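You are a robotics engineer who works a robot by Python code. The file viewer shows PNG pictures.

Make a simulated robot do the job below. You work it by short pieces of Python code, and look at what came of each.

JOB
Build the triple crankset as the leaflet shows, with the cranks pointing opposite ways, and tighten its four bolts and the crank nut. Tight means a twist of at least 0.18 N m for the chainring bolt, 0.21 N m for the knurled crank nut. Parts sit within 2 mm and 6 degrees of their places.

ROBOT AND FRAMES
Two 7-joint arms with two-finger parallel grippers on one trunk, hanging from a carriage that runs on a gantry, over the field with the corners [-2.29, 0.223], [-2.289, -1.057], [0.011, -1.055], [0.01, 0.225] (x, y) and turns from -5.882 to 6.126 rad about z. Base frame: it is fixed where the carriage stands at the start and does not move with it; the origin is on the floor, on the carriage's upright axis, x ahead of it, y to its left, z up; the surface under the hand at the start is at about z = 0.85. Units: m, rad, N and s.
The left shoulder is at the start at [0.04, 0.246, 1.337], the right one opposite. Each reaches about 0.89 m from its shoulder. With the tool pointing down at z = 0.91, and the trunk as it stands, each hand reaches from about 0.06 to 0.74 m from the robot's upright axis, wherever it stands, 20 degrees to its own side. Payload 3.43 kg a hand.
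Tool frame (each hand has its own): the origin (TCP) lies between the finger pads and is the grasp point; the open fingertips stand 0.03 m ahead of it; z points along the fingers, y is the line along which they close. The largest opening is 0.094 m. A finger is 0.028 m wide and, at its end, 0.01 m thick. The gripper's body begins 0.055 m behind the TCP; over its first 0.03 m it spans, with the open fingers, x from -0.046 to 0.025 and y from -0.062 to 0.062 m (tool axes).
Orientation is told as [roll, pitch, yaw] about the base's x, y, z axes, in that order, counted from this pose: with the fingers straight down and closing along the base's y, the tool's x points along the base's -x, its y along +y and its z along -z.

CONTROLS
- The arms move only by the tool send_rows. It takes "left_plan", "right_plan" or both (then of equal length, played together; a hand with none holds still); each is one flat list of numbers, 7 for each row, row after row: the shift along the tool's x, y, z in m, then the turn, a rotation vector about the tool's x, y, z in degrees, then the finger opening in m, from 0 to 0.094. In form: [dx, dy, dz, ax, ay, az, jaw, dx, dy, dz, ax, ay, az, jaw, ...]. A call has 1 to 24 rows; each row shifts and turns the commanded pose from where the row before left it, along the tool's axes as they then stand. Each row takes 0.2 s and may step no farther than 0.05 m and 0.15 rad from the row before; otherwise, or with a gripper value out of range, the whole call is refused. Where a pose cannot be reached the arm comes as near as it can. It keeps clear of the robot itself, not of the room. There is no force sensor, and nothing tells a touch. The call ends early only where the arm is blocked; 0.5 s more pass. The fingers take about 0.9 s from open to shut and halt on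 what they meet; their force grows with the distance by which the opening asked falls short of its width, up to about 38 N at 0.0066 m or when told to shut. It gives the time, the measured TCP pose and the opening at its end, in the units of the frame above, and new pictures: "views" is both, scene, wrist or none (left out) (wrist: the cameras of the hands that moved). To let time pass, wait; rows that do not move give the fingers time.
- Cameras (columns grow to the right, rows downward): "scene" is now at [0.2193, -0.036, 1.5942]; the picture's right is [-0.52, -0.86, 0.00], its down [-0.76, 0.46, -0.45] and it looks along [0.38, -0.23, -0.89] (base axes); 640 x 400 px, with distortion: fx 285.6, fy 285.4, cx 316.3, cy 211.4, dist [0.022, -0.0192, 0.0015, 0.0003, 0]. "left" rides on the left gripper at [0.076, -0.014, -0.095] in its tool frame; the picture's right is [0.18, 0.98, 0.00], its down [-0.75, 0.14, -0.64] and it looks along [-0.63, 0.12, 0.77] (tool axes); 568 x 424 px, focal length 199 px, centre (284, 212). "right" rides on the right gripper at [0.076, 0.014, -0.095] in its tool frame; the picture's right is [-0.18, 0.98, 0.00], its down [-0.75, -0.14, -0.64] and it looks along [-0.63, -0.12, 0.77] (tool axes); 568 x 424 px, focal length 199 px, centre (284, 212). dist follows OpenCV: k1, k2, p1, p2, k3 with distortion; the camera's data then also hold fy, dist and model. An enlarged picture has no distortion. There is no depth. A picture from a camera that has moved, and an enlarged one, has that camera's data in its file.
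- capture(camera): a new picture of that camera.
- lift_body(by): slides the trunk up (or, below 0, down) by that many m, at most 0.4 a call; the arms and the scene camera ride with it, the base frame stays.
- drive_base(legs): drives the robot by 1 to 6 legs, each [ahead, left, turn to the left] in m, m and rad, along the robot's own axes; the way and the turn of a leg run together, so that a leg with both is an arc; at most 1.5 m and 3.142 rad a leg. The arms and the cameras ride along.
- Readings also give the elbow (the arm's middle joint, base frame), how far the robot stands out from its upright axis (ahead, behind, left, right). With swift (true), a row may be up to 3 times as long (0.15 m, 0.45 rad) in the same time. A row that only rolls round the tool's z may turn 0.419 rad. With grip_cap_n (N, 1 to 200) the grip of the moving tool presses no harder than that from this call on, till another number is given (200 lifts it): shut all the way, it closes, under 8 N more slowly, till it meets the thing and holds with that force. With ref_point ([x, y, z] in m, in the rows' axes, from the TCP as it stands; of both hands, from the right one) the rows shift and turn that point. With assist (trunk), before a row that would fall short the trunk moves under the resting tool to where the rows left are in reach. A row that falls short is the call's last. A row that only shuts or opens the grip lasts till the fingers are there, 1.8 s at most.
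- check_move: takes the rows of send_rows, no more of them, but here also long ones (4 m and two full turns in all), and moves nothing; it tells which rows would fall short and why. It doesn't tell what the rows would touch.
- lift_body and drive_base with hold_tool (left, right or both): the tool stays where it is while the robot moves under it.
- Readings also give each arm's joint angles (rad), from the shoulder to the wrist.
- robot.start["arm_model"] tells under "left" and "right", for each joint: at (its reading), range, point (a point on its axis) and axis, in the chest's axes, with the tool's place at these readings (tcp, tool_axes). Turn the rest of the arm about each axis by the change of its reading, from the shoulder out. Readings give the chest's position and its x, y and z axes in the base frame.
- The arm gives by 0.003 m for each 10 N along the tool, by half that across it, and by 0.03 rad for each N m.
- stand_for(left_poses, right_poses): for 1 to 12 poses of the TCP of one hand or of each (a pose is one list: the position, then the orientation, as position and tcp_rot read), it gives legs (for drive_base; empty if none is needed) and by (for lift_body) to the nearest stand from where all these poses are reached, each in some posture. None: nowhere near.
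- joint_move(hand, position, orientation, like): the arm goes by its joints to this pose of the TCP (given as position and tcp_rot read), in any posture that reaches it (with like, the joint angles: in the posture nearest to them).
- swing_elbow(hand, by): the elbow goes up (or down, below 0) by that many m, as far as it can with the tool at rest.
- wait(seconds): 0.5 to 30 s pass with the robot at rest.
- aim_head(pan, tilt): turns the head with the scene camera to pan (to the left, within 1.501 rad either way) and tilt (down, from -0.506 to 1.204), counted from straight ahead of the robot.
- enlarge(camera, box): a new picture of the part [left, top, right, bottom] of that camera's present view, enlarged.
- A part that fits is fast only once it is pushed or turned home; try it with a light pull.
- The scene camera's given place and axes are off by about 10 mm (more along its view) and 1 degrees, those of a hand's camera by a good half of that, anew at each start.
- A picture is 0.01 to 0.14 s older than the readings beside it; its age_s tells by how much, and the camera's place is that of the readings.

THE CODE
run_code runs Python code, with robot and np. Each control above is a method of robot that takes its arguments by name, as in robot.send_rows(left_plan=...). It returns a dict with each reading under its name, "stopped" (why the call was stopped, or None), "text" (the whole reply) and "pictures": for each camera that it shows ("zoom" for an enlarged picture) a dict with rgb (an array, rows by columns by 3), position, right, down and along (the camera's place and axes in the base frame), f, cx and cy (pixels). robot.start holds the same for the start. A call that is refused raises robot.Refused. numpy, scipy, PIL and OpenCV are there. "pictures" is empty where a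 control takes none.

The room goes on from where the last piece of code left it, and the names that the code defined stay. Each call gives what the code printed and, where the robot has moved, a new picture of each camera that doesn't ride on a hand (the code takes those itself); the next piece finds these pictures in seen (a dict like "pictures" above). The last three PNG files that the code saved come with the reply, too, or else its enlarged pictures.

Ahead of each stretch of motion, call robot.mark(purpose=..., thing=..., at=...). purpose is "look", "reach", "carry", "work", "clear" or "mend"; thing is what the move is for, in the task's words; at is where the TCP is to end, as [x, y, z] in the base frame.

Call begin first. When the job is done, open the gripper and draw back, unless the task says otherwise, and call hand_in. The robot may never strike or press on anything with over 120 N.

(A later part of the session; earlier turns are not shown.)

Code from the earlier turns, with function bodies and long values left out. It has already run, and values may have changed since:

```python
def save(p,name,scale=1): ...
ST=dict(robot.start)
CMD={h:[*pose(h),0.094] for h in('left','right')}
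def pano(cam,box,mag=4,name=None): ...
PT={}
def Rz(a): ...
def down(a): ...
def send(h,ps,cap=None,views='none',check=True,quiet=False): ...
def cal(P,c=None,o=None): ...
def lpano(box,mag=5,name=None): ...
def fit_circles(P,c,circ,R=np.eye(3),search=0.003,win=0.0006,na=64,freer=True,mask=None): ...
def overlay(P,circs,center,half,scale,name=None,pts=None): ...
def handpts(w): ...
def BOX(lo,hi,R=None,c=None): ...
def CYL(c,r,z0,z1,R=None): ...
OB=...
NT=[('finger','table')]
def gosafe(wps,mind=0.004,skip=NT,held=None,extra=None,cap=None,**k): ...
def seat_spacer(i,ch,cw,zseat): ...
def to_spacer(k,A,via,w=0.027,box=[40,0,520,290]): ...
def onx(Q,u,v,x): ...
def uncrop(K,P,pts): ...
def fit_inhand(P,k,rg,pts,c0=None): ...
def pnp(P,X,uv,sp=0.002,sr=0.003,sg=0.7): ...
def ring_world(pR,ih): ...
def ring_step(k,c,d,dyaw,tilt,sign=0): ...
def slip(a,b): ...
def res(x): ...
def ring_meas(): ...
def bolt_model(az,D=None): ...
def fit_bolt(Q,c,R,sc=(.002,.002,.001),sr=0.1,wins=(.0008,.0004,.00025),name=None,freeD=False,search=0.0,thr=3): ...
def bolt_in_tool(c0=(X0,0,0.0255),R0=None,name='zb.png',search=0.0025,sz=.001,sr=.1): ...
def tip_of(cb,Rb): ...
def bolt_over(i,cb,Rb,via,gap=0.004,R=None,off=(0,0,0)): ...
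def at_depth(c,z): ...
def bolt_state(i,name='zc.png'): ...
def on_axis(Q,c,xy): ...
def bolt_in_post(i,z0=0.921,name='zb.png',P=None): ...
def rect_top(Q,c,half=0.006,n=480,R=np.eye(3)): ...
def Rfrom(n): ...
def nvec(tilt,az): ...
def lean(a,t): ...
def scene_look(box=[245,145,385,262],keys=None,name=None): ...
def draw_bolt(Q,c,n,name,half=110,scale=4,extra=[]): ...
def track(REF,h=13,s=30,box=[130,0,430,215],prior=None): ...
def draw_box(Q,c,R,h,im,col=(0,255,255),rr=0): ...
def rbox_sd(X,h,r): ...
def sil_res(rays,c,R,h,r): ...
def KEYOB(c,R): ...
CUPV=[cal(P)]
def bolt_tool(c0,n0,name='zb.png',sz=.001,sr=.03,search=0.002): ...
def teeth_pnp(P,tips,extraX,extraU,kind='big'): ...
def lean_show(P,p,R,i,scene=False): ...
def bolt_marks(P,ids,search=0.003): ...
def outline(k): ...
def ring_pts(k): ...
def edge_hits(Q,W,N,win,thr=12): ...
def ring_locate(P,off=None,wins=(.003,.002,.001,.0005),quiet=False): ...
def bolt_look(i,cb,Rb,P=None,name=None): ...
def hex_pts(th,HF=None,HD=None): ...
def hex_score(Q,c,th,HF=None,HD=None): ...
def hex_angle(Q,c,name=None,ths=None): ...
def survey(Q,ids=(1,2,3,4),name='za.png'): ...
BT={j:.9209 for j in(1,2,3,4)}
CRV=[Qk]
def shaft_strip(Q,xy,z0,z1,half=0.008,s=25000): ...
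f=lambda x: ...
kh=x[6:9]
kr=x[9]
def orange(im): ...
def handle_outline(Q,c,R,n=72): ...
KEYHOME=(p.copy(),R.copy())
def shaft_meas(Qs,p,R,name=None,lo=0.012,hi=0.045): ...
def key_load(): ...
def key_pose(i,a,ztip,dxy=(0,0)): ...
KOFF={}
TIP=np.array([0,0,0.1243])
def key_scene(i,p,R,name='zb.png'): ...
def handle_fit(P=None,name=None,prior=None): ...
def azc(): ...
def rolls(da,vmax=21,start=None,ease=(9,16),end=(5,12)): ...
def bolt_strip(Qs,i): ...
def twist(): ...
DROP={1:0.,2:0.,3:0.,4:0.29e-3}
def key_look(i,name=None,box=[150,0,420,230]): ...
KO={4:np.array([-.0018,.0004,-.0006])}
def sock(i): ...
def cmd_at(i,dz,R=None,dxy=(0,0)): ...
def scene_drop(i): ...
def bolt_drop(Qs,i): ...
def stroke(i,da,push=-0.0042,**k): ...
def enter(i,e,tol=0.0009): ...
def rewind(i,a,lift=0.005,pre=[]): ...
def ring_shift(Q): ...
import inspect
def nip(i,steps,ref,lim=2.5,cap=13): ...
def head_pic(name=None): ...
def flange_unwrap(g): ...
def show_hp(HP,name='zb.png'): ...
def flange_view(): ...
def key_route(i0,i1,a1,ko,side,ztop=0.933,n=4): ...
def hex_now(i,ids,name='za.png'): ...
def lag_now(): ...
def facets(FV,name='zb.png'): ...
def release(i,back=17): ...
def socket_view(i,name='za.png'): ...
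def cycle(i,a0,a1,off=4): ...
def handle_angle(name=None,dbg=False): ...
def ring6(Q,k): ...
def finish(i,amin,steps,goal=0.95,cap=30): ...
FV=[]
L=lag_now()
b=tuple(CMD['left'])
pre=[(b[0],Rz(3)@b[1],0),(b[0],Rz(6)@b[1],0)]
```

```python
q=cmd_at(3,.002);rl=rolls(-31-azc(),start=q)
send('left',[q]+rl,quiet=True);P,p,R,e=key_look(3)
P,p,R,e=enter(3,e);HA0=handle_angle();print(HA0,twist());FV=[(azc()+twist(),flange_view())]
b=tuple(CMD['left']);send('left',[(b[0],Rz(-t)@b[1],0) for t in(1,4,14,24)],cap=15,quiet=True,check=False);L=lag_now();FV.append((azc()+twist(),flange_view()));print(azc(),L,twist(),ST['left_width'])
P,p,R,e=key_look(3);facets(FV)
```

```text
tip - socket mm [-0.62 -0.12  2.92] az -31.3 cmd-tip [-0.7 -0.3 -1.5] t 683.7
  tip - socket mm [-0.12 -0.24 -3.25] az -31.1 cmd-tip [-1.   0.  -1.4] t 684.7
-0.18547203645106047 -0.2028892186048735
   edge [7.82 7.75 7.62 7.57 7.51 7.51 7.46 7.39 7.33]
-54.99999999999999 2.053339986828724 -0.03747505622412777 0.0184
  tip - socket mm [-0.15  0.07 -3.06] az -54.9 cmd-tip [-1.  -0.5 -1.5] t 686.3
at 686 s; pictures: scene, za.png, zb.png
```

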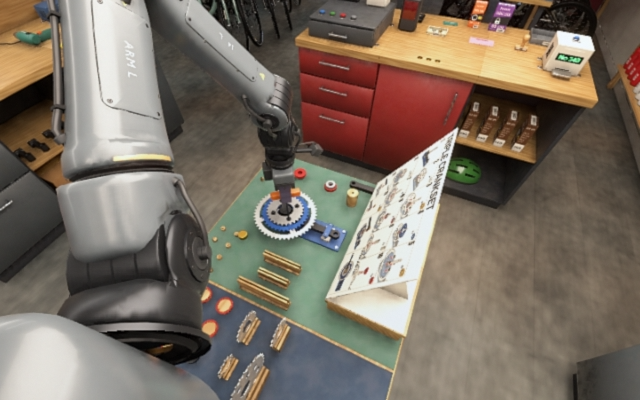

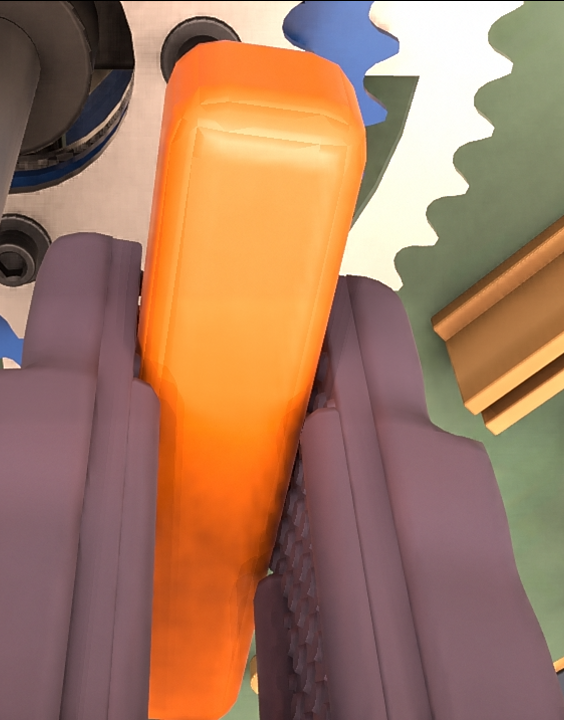

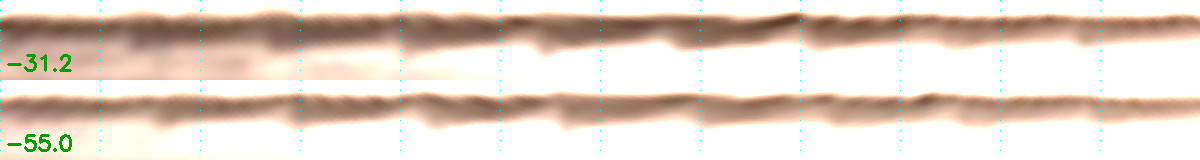

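```python
P,p,R,e=release(3,19);facets(FV);x=handle_fit()
KO[4]=np.array([-.0015,0.0,-.0008]);KOFF[4]=KOFF[3].copy()
BT4=BT[4];BT[4]=BT4-DROP[4];w=key_route(3,4,30,KO[4],1,n=2,ztop=.930);BT[4]=BT4
robot.mark(purpose='reach',thing='chainring bolt',at=[float(v) for v in w[-1][0]])
gosafe(w,held=.018,extra=key_load(),skip=NT+[('load','b4'),('load','b3')],mind=0.0012,v=.02,blend=.008,vend=.003)
P,p,R,e=key_look(4,'zc.png');print(hex_now(4,(1,2,3)))
```

```text
eased: lag -0.21 w 0.0179
  tip - socket mm [0.   0.55 5.43] az -36.1 cmd-tip [-1.1 -0.8 -1. ] t 688.8
  handle in hand mm [ 0.06 -0.37  0.05] deg [0.29 0.78 0.47] n 33
  clearance mm: finger/thread 6.6@13, finger/spindle 7.8@23, load/smallseat 9.3@23, load/post4 9.8@23
left t 691.5 pos [ 0.6514 -0.1867  1.0437] rpy deg [   0.3    0.1 -150.1] w 0.0172 | err mm [2.7 0.6 0.6] deg [-0.27 -0.22 -0.06] q [0.264, 2.143, -1.004, 1.936, -0.752, 0.297, 0.044] stop None
  tip - socket mm [-0.18  0.12  3.09] az 29.9 cmd-tip [-1.3 -0.1 -1.1] t 691.5
{1: np.float64(22.0), 2: np.float64(48.0), 3: np.float64(29.0)}
at 692 s; pictures: scene, zb.png, zc.png, za.png
```

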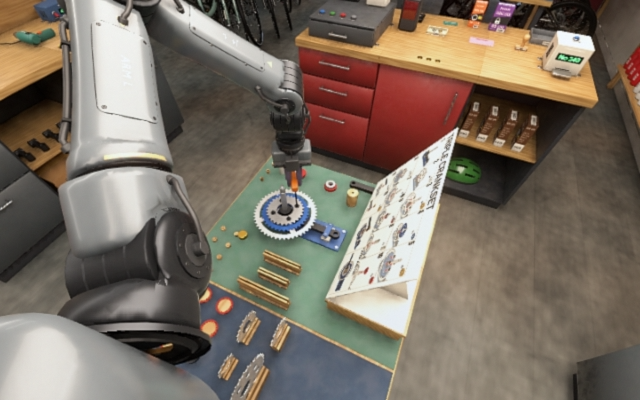

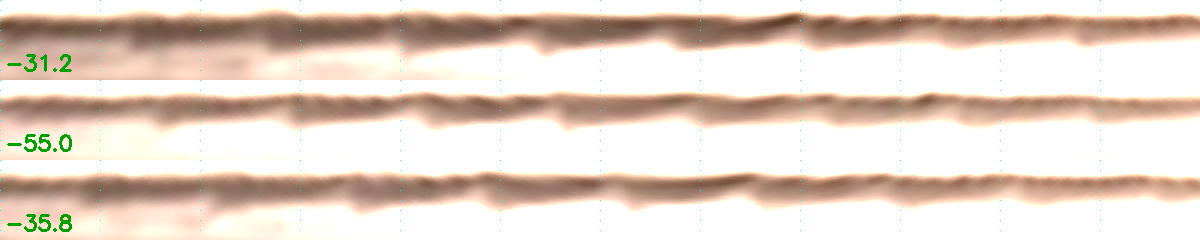

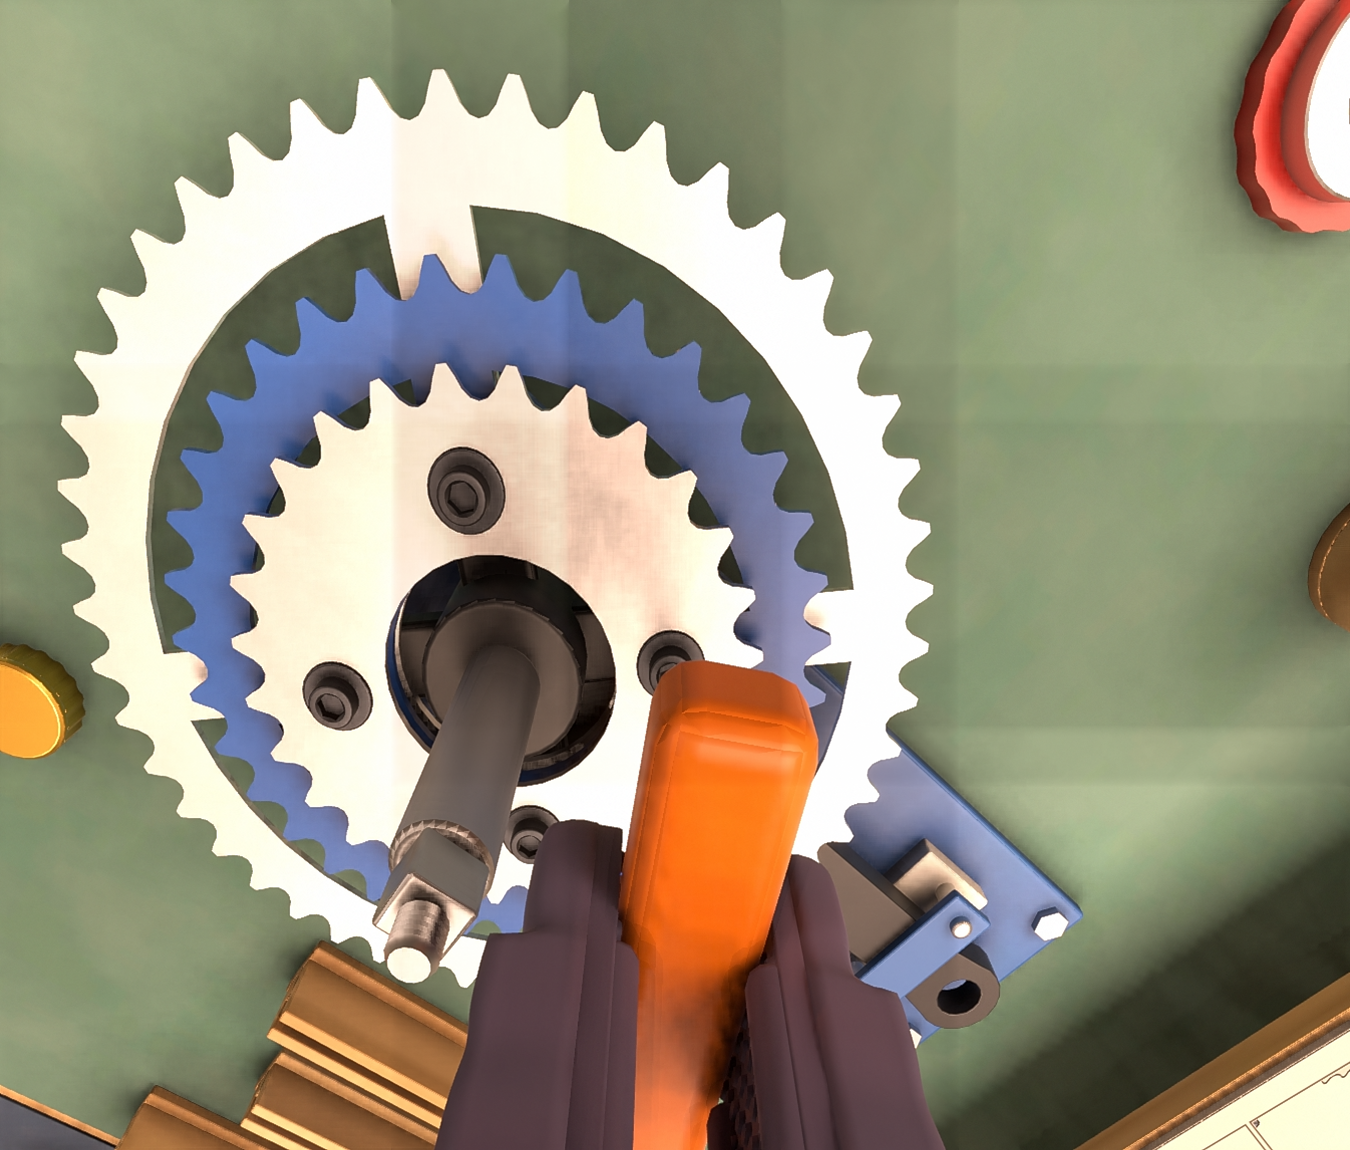

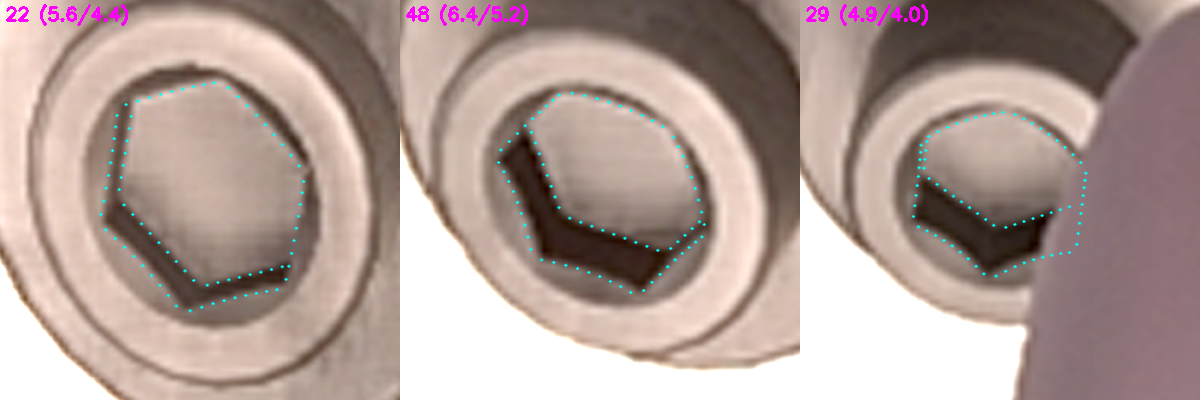

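```python
robot.mark(purpose='work',thing='chainring bolt',at=[float(v) for v in cmd_at(4,-.004)[0]])
P,p,R,e=enter(4,e);HA0=handle_angle();print(HA0,twist());FV=[(azc()+twist(),flange_view())]
b=tuple(CMD['left']);send('left',[(b[0],Rz(-t)@b[1],0) for t in(1,4,14,24)],cap=22,quiet=True,check=False);L=lag_now();FV.append((azc()+twist(),flange_view()));print(azc(),L,twist(),ST['left_width'])
P,p,R,e=key_look(4);facets(FV)
```

```text
tip - socket mm [0.85 0.58 0.26] az 29.9 cmd-tip [-2.3 -0.6 -5.1] t 692.5
Traceback (most recent call last):
  File "code242", line 2, in <module>
    P,p,R,e=enter(4,e);HA0=handle_angle();print(HA0,twist());FV=[(azc()+twist(),flange_view())]
            ~~~~~^^^^^
  File "code151", line 7, in enter
    assert e[2]<-0.0022,'not in'
           ^^^^^^^^^^^^
AssertionError: not in
at 693 s; pictures: scene, 5455_zoom.png, 5456_zoom.png, 5457_zoom.png
```

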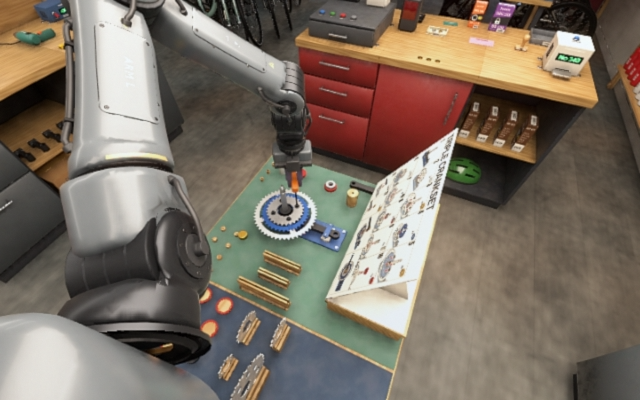

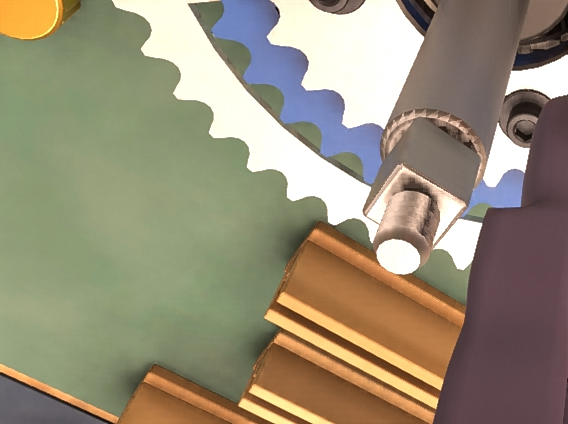

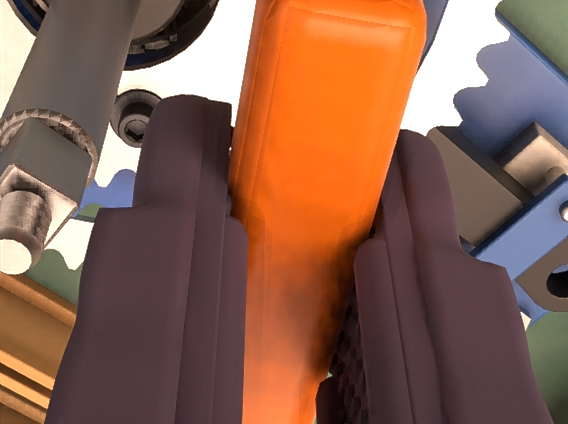

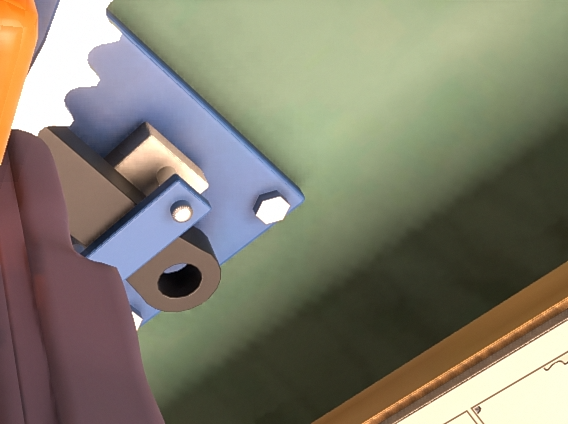

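```python
robot.mark(purpose='mend',thing='hex key',at=[float(v) for v in cmd_at(4,-.004)[0]])
KO[4][:2]=(-.0022,-.0005)
send('left',[cmd_at(4,-.001),cmd_at(4,.0008)],quiet=True,check=False);P,p,R,e=key_look(4)
P,p,R,e=enter(4,e);HA0=handle_angle();print(HA0,twist());FV=[(azc()+twist(),flange_view())]
robot.mark(purpose='work',thing='chainring bolt',at=[float(v) for v in CMD['left'][0]])
b=tuple(CMD['left']);send('left',[(b[0],Rz(-t)@b[1],0) for t in(1,4,14,24)],cap=22,quiet=True,check=False);L=lag_now();FV.append((azc()+twist(),flange_view()));print(azc(),L,twist(),ST['left_width'])
P,p,R,e=key_look(4);facets(FV)
```

```text
tip - socket mm [-1.44 -0.61  0.98] az 29.9 cmd-tip [-0.8  0.1 -1. ] t 693.2
  tip - socket mm [-0.56 -0.22  0.9 ] az 29.9 cmd-tip [-0.5  0.2 -0.9] t 693.7
  tip - socket mm [-0.18 -0.18 -3.22] az 29.9 cmd-tip [-0.7  0.2 -1.6] t 694.7
0.061407156911269904 -0.22924684969745796
5.999999999999996 1.011424977589856 1.4251119878342597 0.0175
  tip - socket mm [ 0.1  -0.21 -3.24] az 7.6 cmd-tip [-0.8  0.1 -1.6] t 695.9
at 696 s; pictures: scene, za.png, zb.png
```

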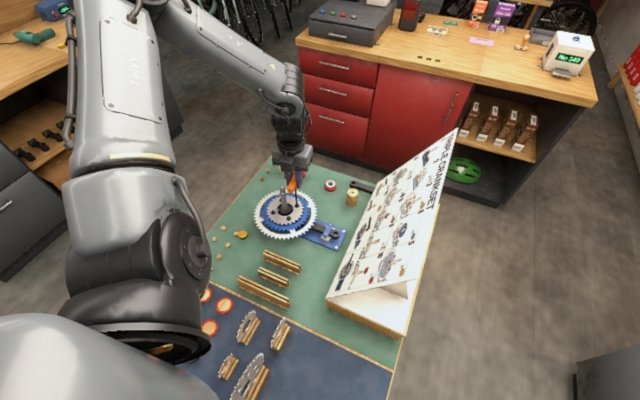

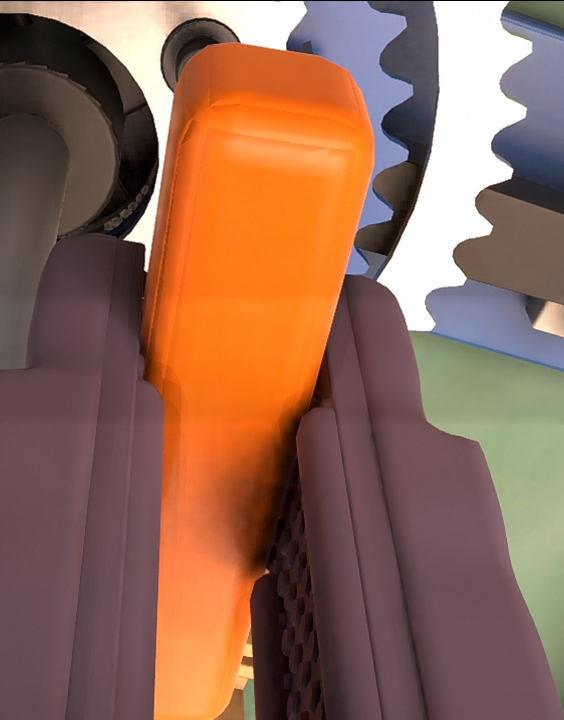

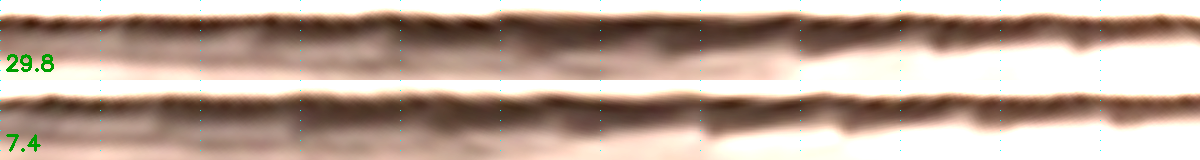

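```python
P,p,R,e=release(4,19);facets(FV);x=handle_fit()
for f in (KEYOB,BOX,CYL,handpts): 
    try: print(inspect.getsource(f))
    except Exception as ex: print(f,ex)
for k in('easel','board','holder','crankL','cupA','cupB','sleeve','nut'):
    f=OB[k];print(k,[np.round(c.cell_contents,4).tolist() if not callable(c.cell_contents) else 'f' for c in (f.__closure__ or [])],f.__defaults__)
print(KEYHOME,PT['keyh'])
```

```text
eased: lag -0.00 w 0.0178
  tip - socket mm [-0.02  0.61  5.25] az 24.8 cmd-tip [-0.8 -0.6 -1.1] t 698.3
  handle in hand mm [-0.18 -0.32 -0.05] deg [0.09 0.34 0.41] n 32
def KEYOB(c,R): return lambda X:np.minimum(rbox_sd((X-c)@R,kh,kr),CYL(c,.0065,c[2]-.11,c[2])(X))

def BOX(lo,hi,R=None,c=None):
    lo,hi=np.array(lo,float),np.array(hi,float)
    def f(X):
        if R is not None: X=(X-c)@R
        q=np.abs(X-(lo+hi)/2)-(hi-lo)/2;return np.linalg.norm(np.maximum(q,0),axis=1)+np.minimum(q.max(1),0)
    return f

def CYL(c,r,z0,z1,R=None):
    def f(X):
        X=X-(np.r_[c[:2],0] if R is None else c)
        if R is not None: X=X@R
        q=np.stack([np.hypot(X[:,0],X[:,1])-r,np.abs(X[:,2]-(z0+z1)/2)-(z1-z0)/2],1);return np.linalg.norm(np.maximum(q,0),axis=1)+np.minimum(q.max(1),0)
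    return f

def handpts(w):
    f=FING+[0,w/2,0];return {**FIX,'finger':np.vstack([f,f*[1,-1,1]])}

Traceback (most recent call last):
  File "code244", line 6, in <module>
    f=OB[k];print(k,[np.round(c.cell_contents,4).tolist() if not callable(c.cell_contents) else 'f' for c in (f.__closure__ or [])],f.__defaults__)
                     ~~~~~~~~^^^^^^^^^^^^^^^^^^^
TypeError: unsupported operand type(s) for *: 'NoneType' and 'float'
at 698 s; pictures: scene, za.png, zc.png, zb.png
```

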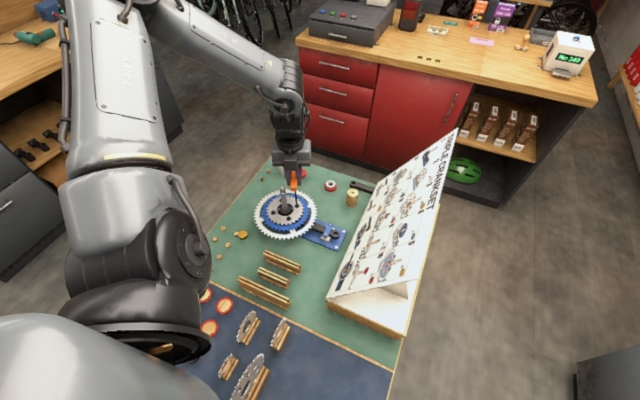

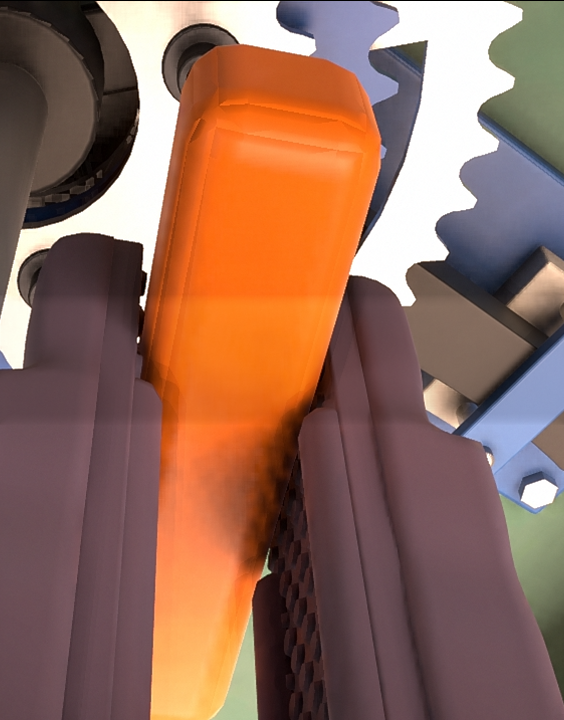

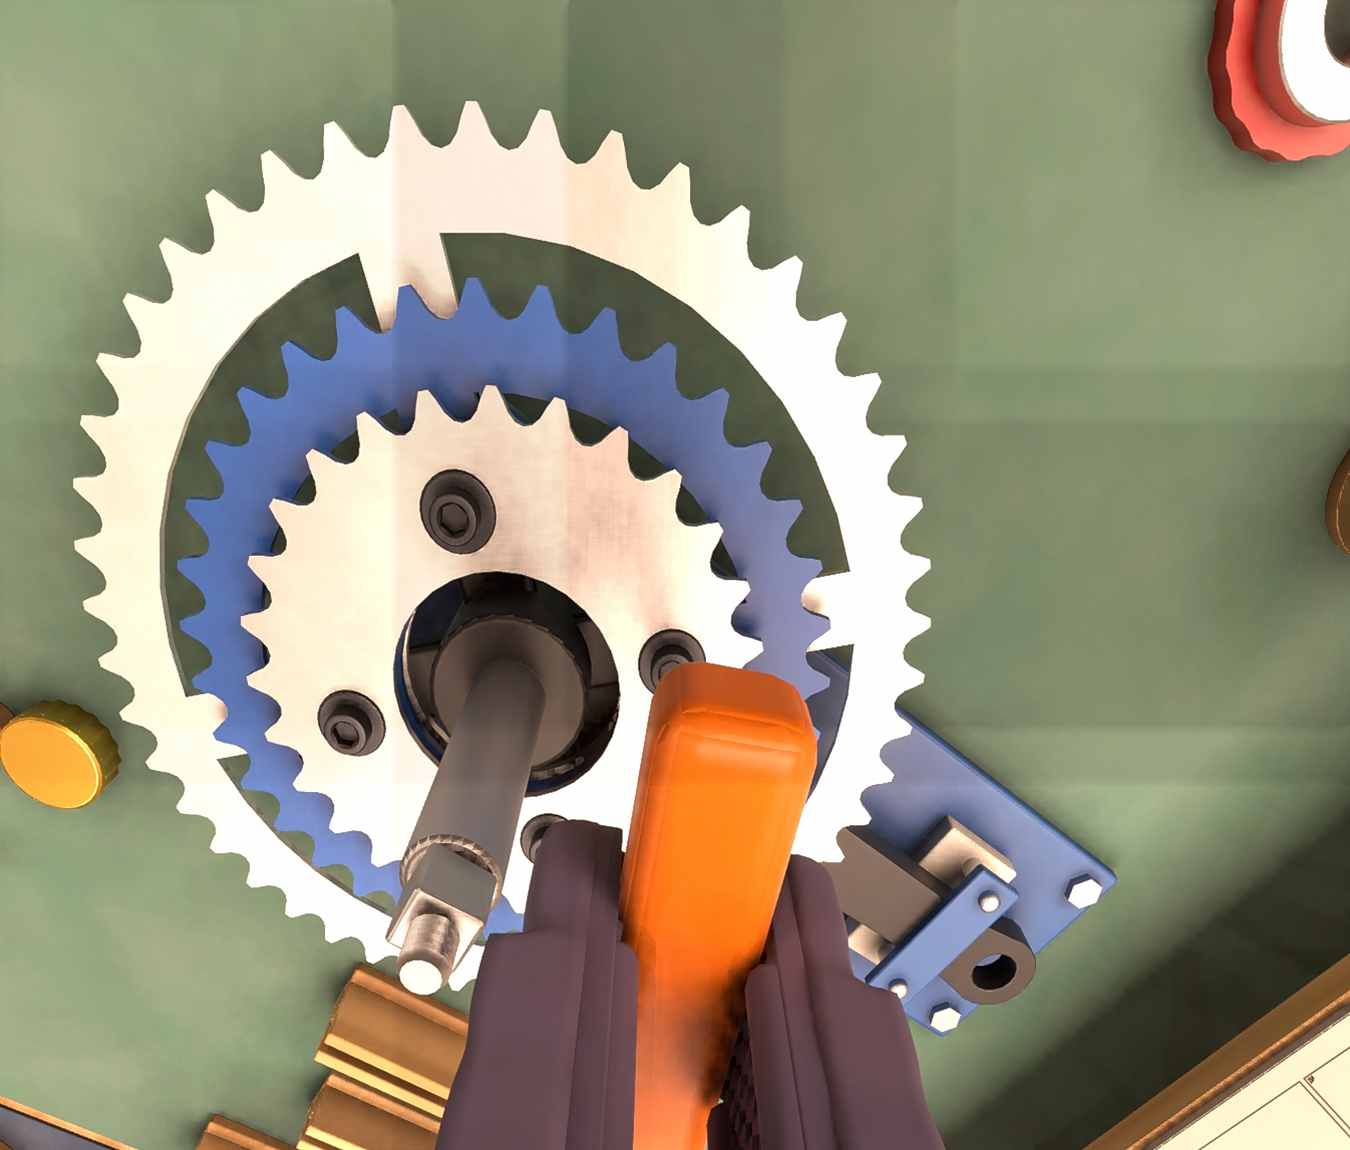

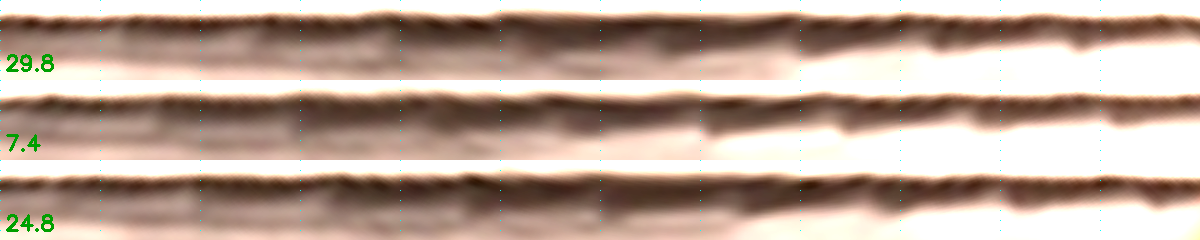

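```python
def desc(f):
    out={}
    for n,c in zip(f.__code__.co_freevars,f.__closure__ or []):
        v=c.cell_contents
        out[n]=None if v is None else ('f' if callable(v) else np.round(np.array(v,float),4).tolist())
    return out
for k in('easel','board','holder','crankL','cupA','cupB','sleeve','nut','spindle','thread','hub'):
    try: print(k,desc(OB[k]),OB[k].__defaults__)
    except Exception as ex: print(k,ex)
print(KEYHOME,PT['keyh'],kh,kr)
for k,X in handpts(.02).items(): print(k,X.min(0).round(3),X.max(0).round(3),len(X))
save(CRV[0],'za.png',min(1,1600/CRV[0]['rgb'].shape[1]));print(len(CRV),len(CUPV))
S=pano('scene',[290,120,470,330],5,'zb.png')
```

```text
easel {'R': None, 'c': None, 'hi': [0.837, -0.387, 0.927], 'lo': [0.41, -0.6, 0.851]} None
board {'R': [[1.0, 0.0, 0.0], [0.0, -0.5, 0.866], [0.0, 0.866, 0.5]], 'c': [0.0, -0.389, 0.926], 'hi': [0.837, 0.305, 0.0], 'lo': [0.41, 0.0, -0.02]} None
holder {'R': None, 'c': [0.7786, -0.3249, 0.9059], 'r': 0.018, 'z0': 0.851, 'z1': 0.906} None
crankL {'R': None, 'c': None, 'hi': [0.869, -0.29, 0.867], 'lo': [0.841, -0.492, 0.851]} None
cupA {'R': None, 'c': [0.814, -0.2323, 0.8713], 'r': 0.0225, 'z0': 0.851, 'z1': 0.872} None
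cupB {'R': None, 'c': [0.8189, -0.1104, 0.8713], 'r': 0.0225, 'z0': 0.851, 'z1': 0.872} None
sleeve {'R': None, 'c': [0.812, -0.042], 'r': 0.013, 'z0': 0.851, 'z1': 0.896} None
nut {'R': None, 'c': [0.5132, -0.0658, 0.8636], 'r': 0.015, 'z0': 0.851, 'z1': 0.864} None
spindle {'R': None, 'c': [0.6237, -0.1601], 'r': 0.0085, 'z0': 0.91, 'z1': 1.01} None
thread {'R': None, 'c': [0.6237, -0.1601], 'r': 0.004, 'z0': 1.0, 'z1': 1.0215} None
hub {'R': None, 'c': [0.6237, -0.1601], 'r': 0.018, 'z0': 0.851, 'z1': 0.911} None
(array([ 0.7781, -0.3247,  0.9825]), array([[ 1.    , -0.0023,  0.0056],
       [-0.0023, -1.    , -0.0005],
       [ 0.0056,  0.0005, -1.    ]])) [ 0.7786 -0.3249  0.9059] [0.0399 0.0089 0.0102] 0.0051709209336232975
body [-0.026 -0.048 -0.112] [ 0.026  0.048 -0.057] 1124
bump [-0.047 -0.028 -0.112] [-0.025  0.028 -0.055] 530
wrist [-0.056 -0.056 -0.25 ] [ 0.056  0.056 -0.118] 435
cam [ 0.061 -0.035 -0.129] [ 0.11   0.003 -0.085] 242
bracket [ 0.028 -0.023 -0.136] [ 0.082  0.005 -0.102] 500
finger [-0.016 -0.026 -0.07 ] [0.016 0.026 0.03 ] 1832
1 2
at 698 s; pictures: za.png, zb.png
```

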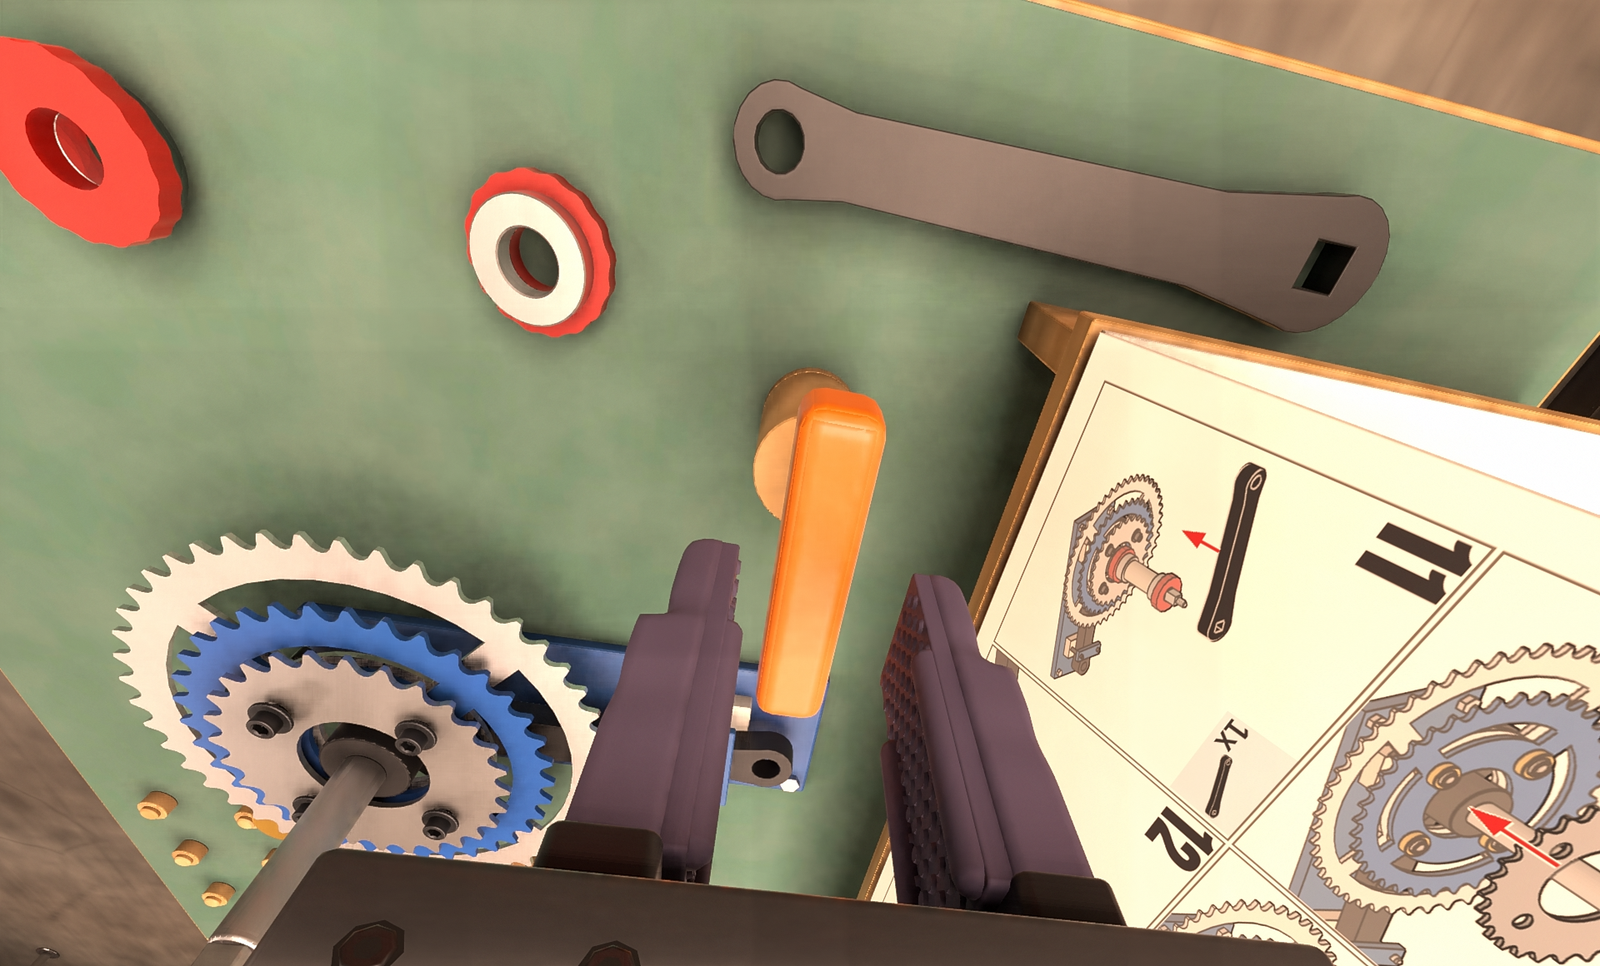

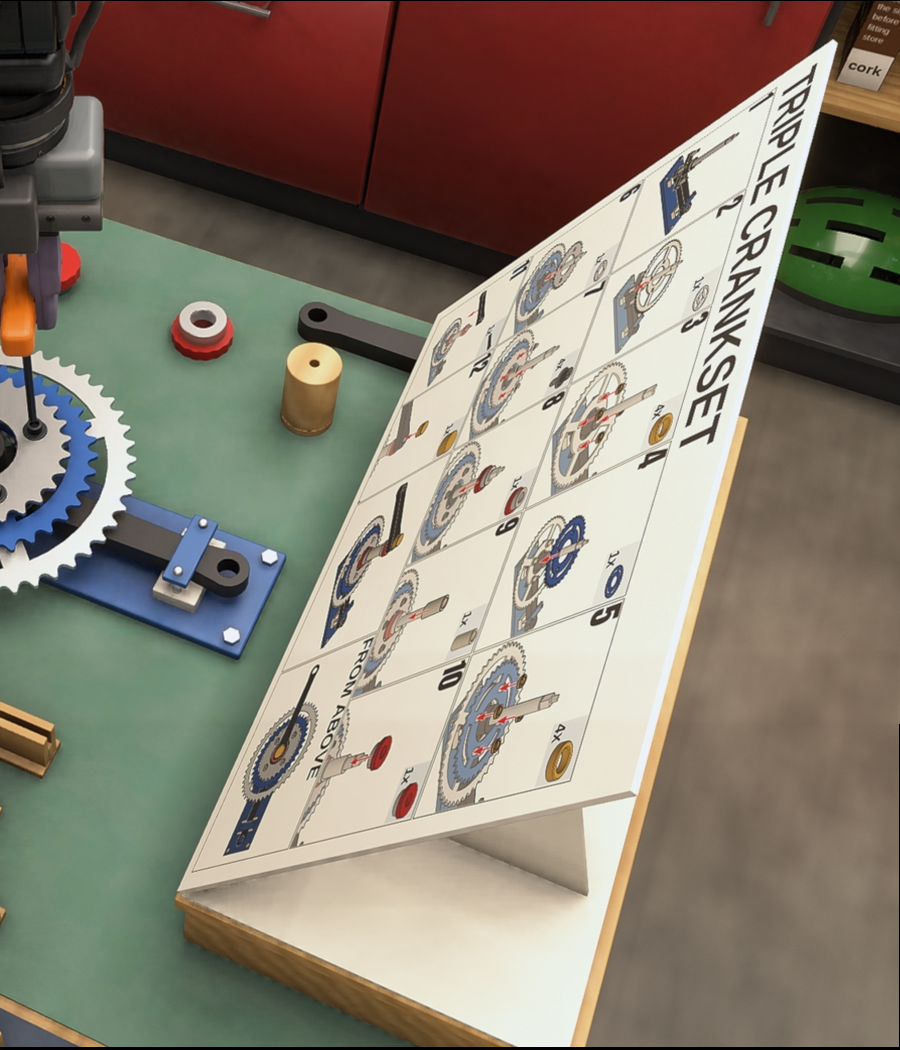

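```python
TIP[:2]=(.0002,-.0002);kh_=PT['keyh'];ko=np.array([-.0015,0,-.0008])
def kp(xy,a,z,ko=ko): R=down(a);return (np.r_[xy,z]+ko-R@TIP,R,0)
tw=CMD['left'][0]+CMD['left'][1]@TIP-ko;d=kh_[:2]-tw[:2]
w=[kp(tw[:2]+d*.02,25,.932),kp(tw[:2]+d*.3,22,.940),kp(tw[:2]+d*.85,18,.932),kp(kh_[:2],17,.922),kp(kh_[:2],17,.9115)]
robot.mark(purpose='carry',thing='hex key',at=[float(v) for v in kp(kh_[:2],17,.8582)[0]])
gosafe(w,held=.018,extra=key_load(),skip=NT+[('load','b4')],mind=0.003,v=.04,blend=.012,vend=.004)
P=lpano([40,0,500,300],4,'zc.png');p,R=ring_locate(P,off=KOFF[4],wins=(.004,.002,.001,.0005));print('tip-hole',((p+R@TIP-kh_)*1000).round(2))
Q=cal(P); overlay(Q,[(kh_,.018,(0,255,255)),(kh_,.0035,(0,255,255)),(np.r_[kh_[:2],.851],.018,(255,0,255))],kh_,130,4,'za.png')
```

```text
clearance mm: load/holder 4.7@17, finger/spindle 14.7@0, finger/thread 15.2@0, load/smallseat 16.3@0
left t 700.3 pos [ 0.7798 -0.3235  1.0357] rpy deg [   0.1   -0.2 -162.9] w 0.017 | err mm [2.9 1.7 0.7] deg [-0.11  0.15  0.11] q [-0.714, 2.058, 0.014, 1.354, -0.883, 0.508, -0.152] stop None
  true tcp [ 0.777  -0.3231  1.0365] - cmd mm [0.08 2.03 1.5 ] deg [-0.2   0.04  0.14] edges 420/426
tip-hole [-1.51  1.59  6.25]
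at 700 s; pictures: scene, zc.png, za.png
```

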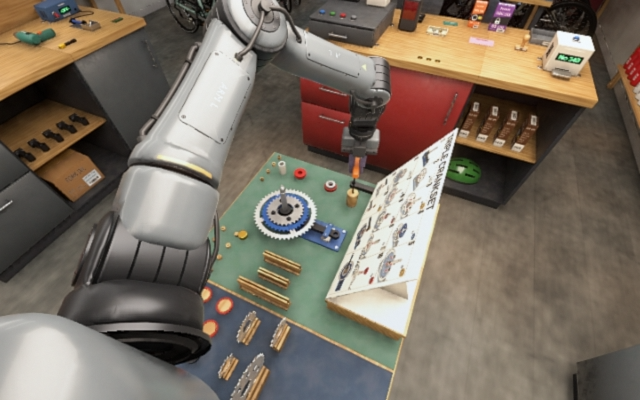

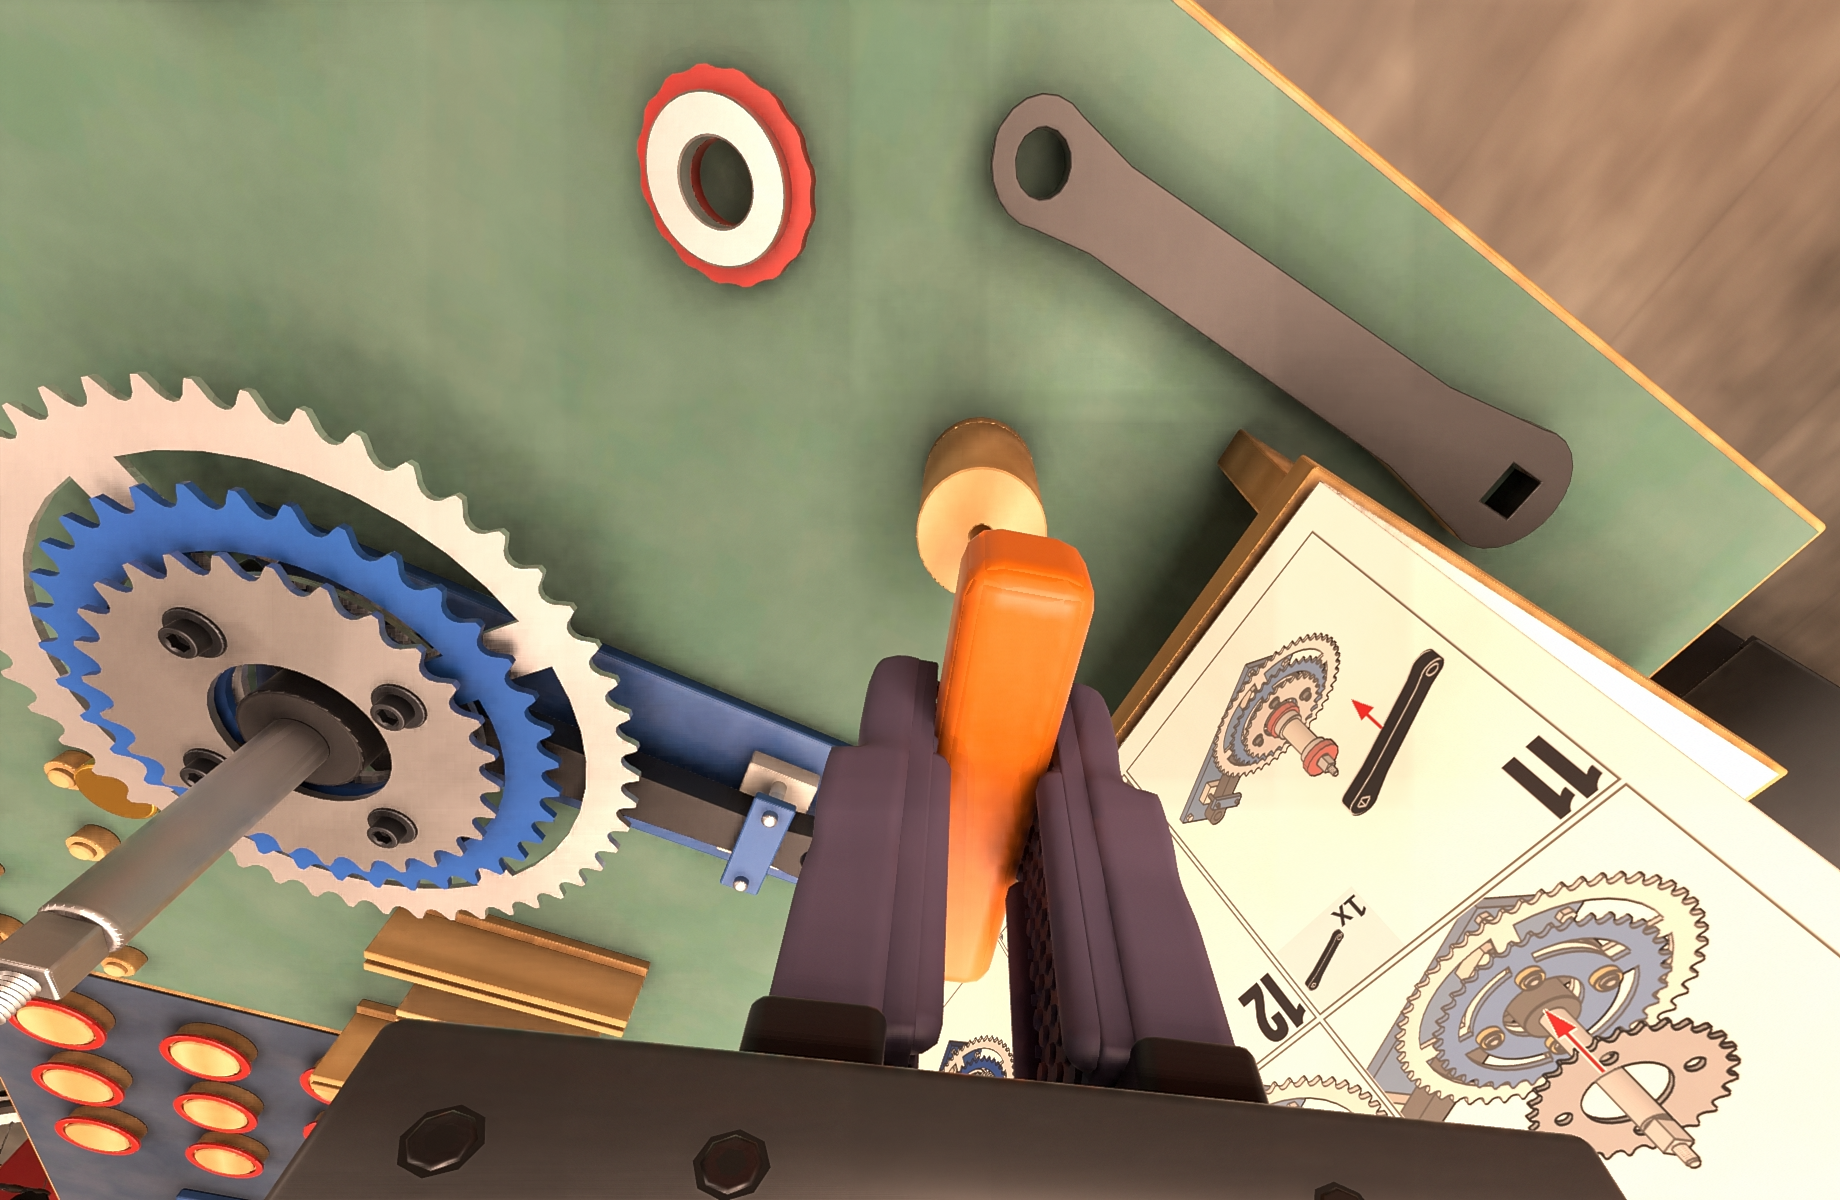

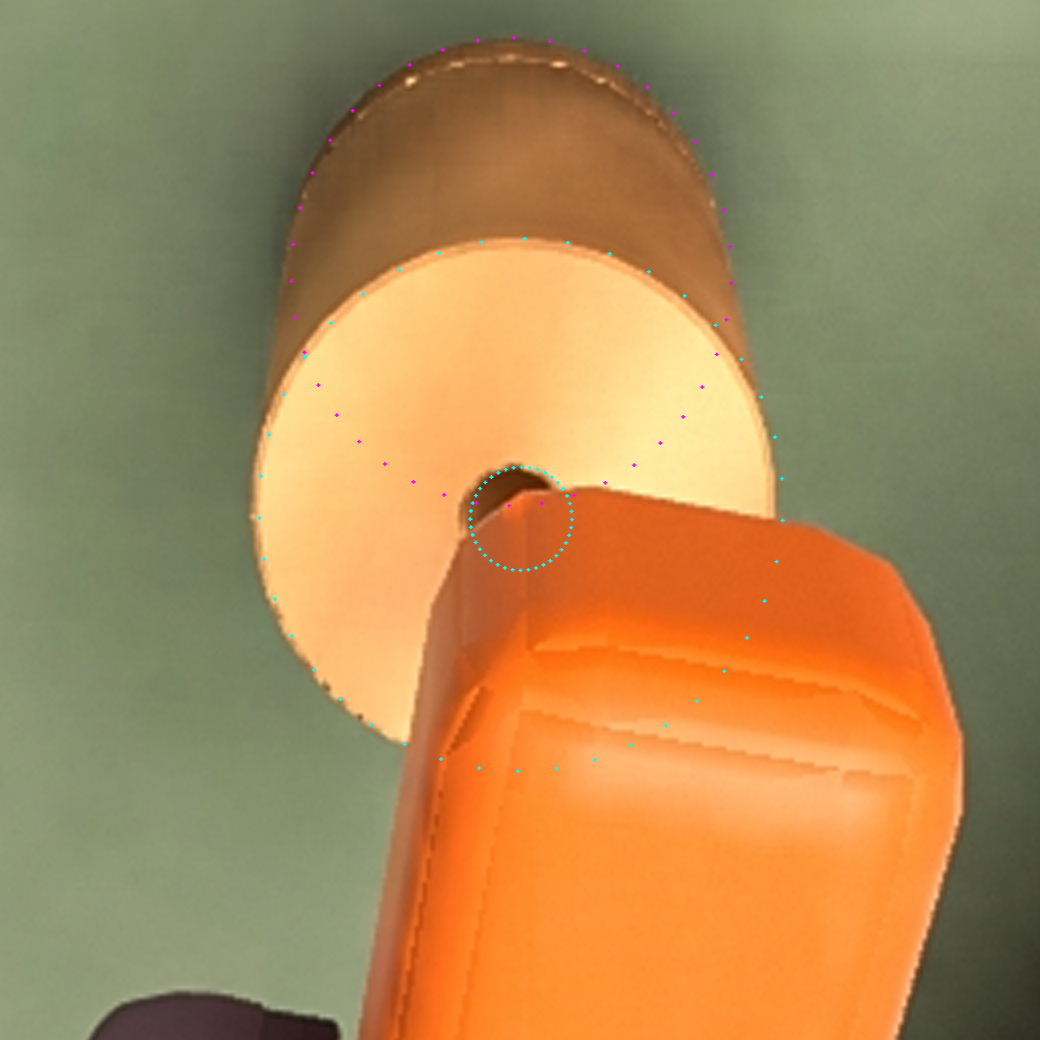

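```python
CRV.append(Q);HOFF=P['off'].copy()
def holder_look(name='za.png'):
    P=lpano([40,0,330,240],5);p,R=ring_locate(P,off=HOFF,quiet=True);Q=cal(P)
    c,rs,rms,q=fit_circles(Q,kh_,[(.018,-1)],search=0,win=.001,freer=False,mask=lambda X:(X[:2]-kh_[:2])@np.array([np.cos(np.radians(55)),np.sin(np.radians(55))])>-.004)
    overlay(Q,[(c,.018,(0,255,255)),(c,.0035,(0,255,255))],c,130,4,name);e=p+R@TIP-c;print('hole',c,'q %.2f'%q,'tip-hole',(e*1000).round(2),'tilt',np.degrees(R[:2,2]).round(2));return e,p,R
e,p,R=holder_look()
b=tuple(CMD['left']);send('left',[(b[0]-[e[0]*.7,e[1]*.7,.002],b[1],0),(b[0]-[e[0],e[1],e[2]-.0018],b[1],0)],quiet=True)
e,p,R=holder_look()
```

```text
hole [ 0.7785 -0.3245  0.9059] q 0.56 tip-hole [-1.33  1.18  6.3 ] tilt [-0.03 -0.19]
hole [ 0.7784 -0.3245  0.9059] q 0.53 tip-hole [-0.36 -0.43  1.52] tilt [-0.08 -0.2 ]
at 701 s; pictures: scene, za.png
```

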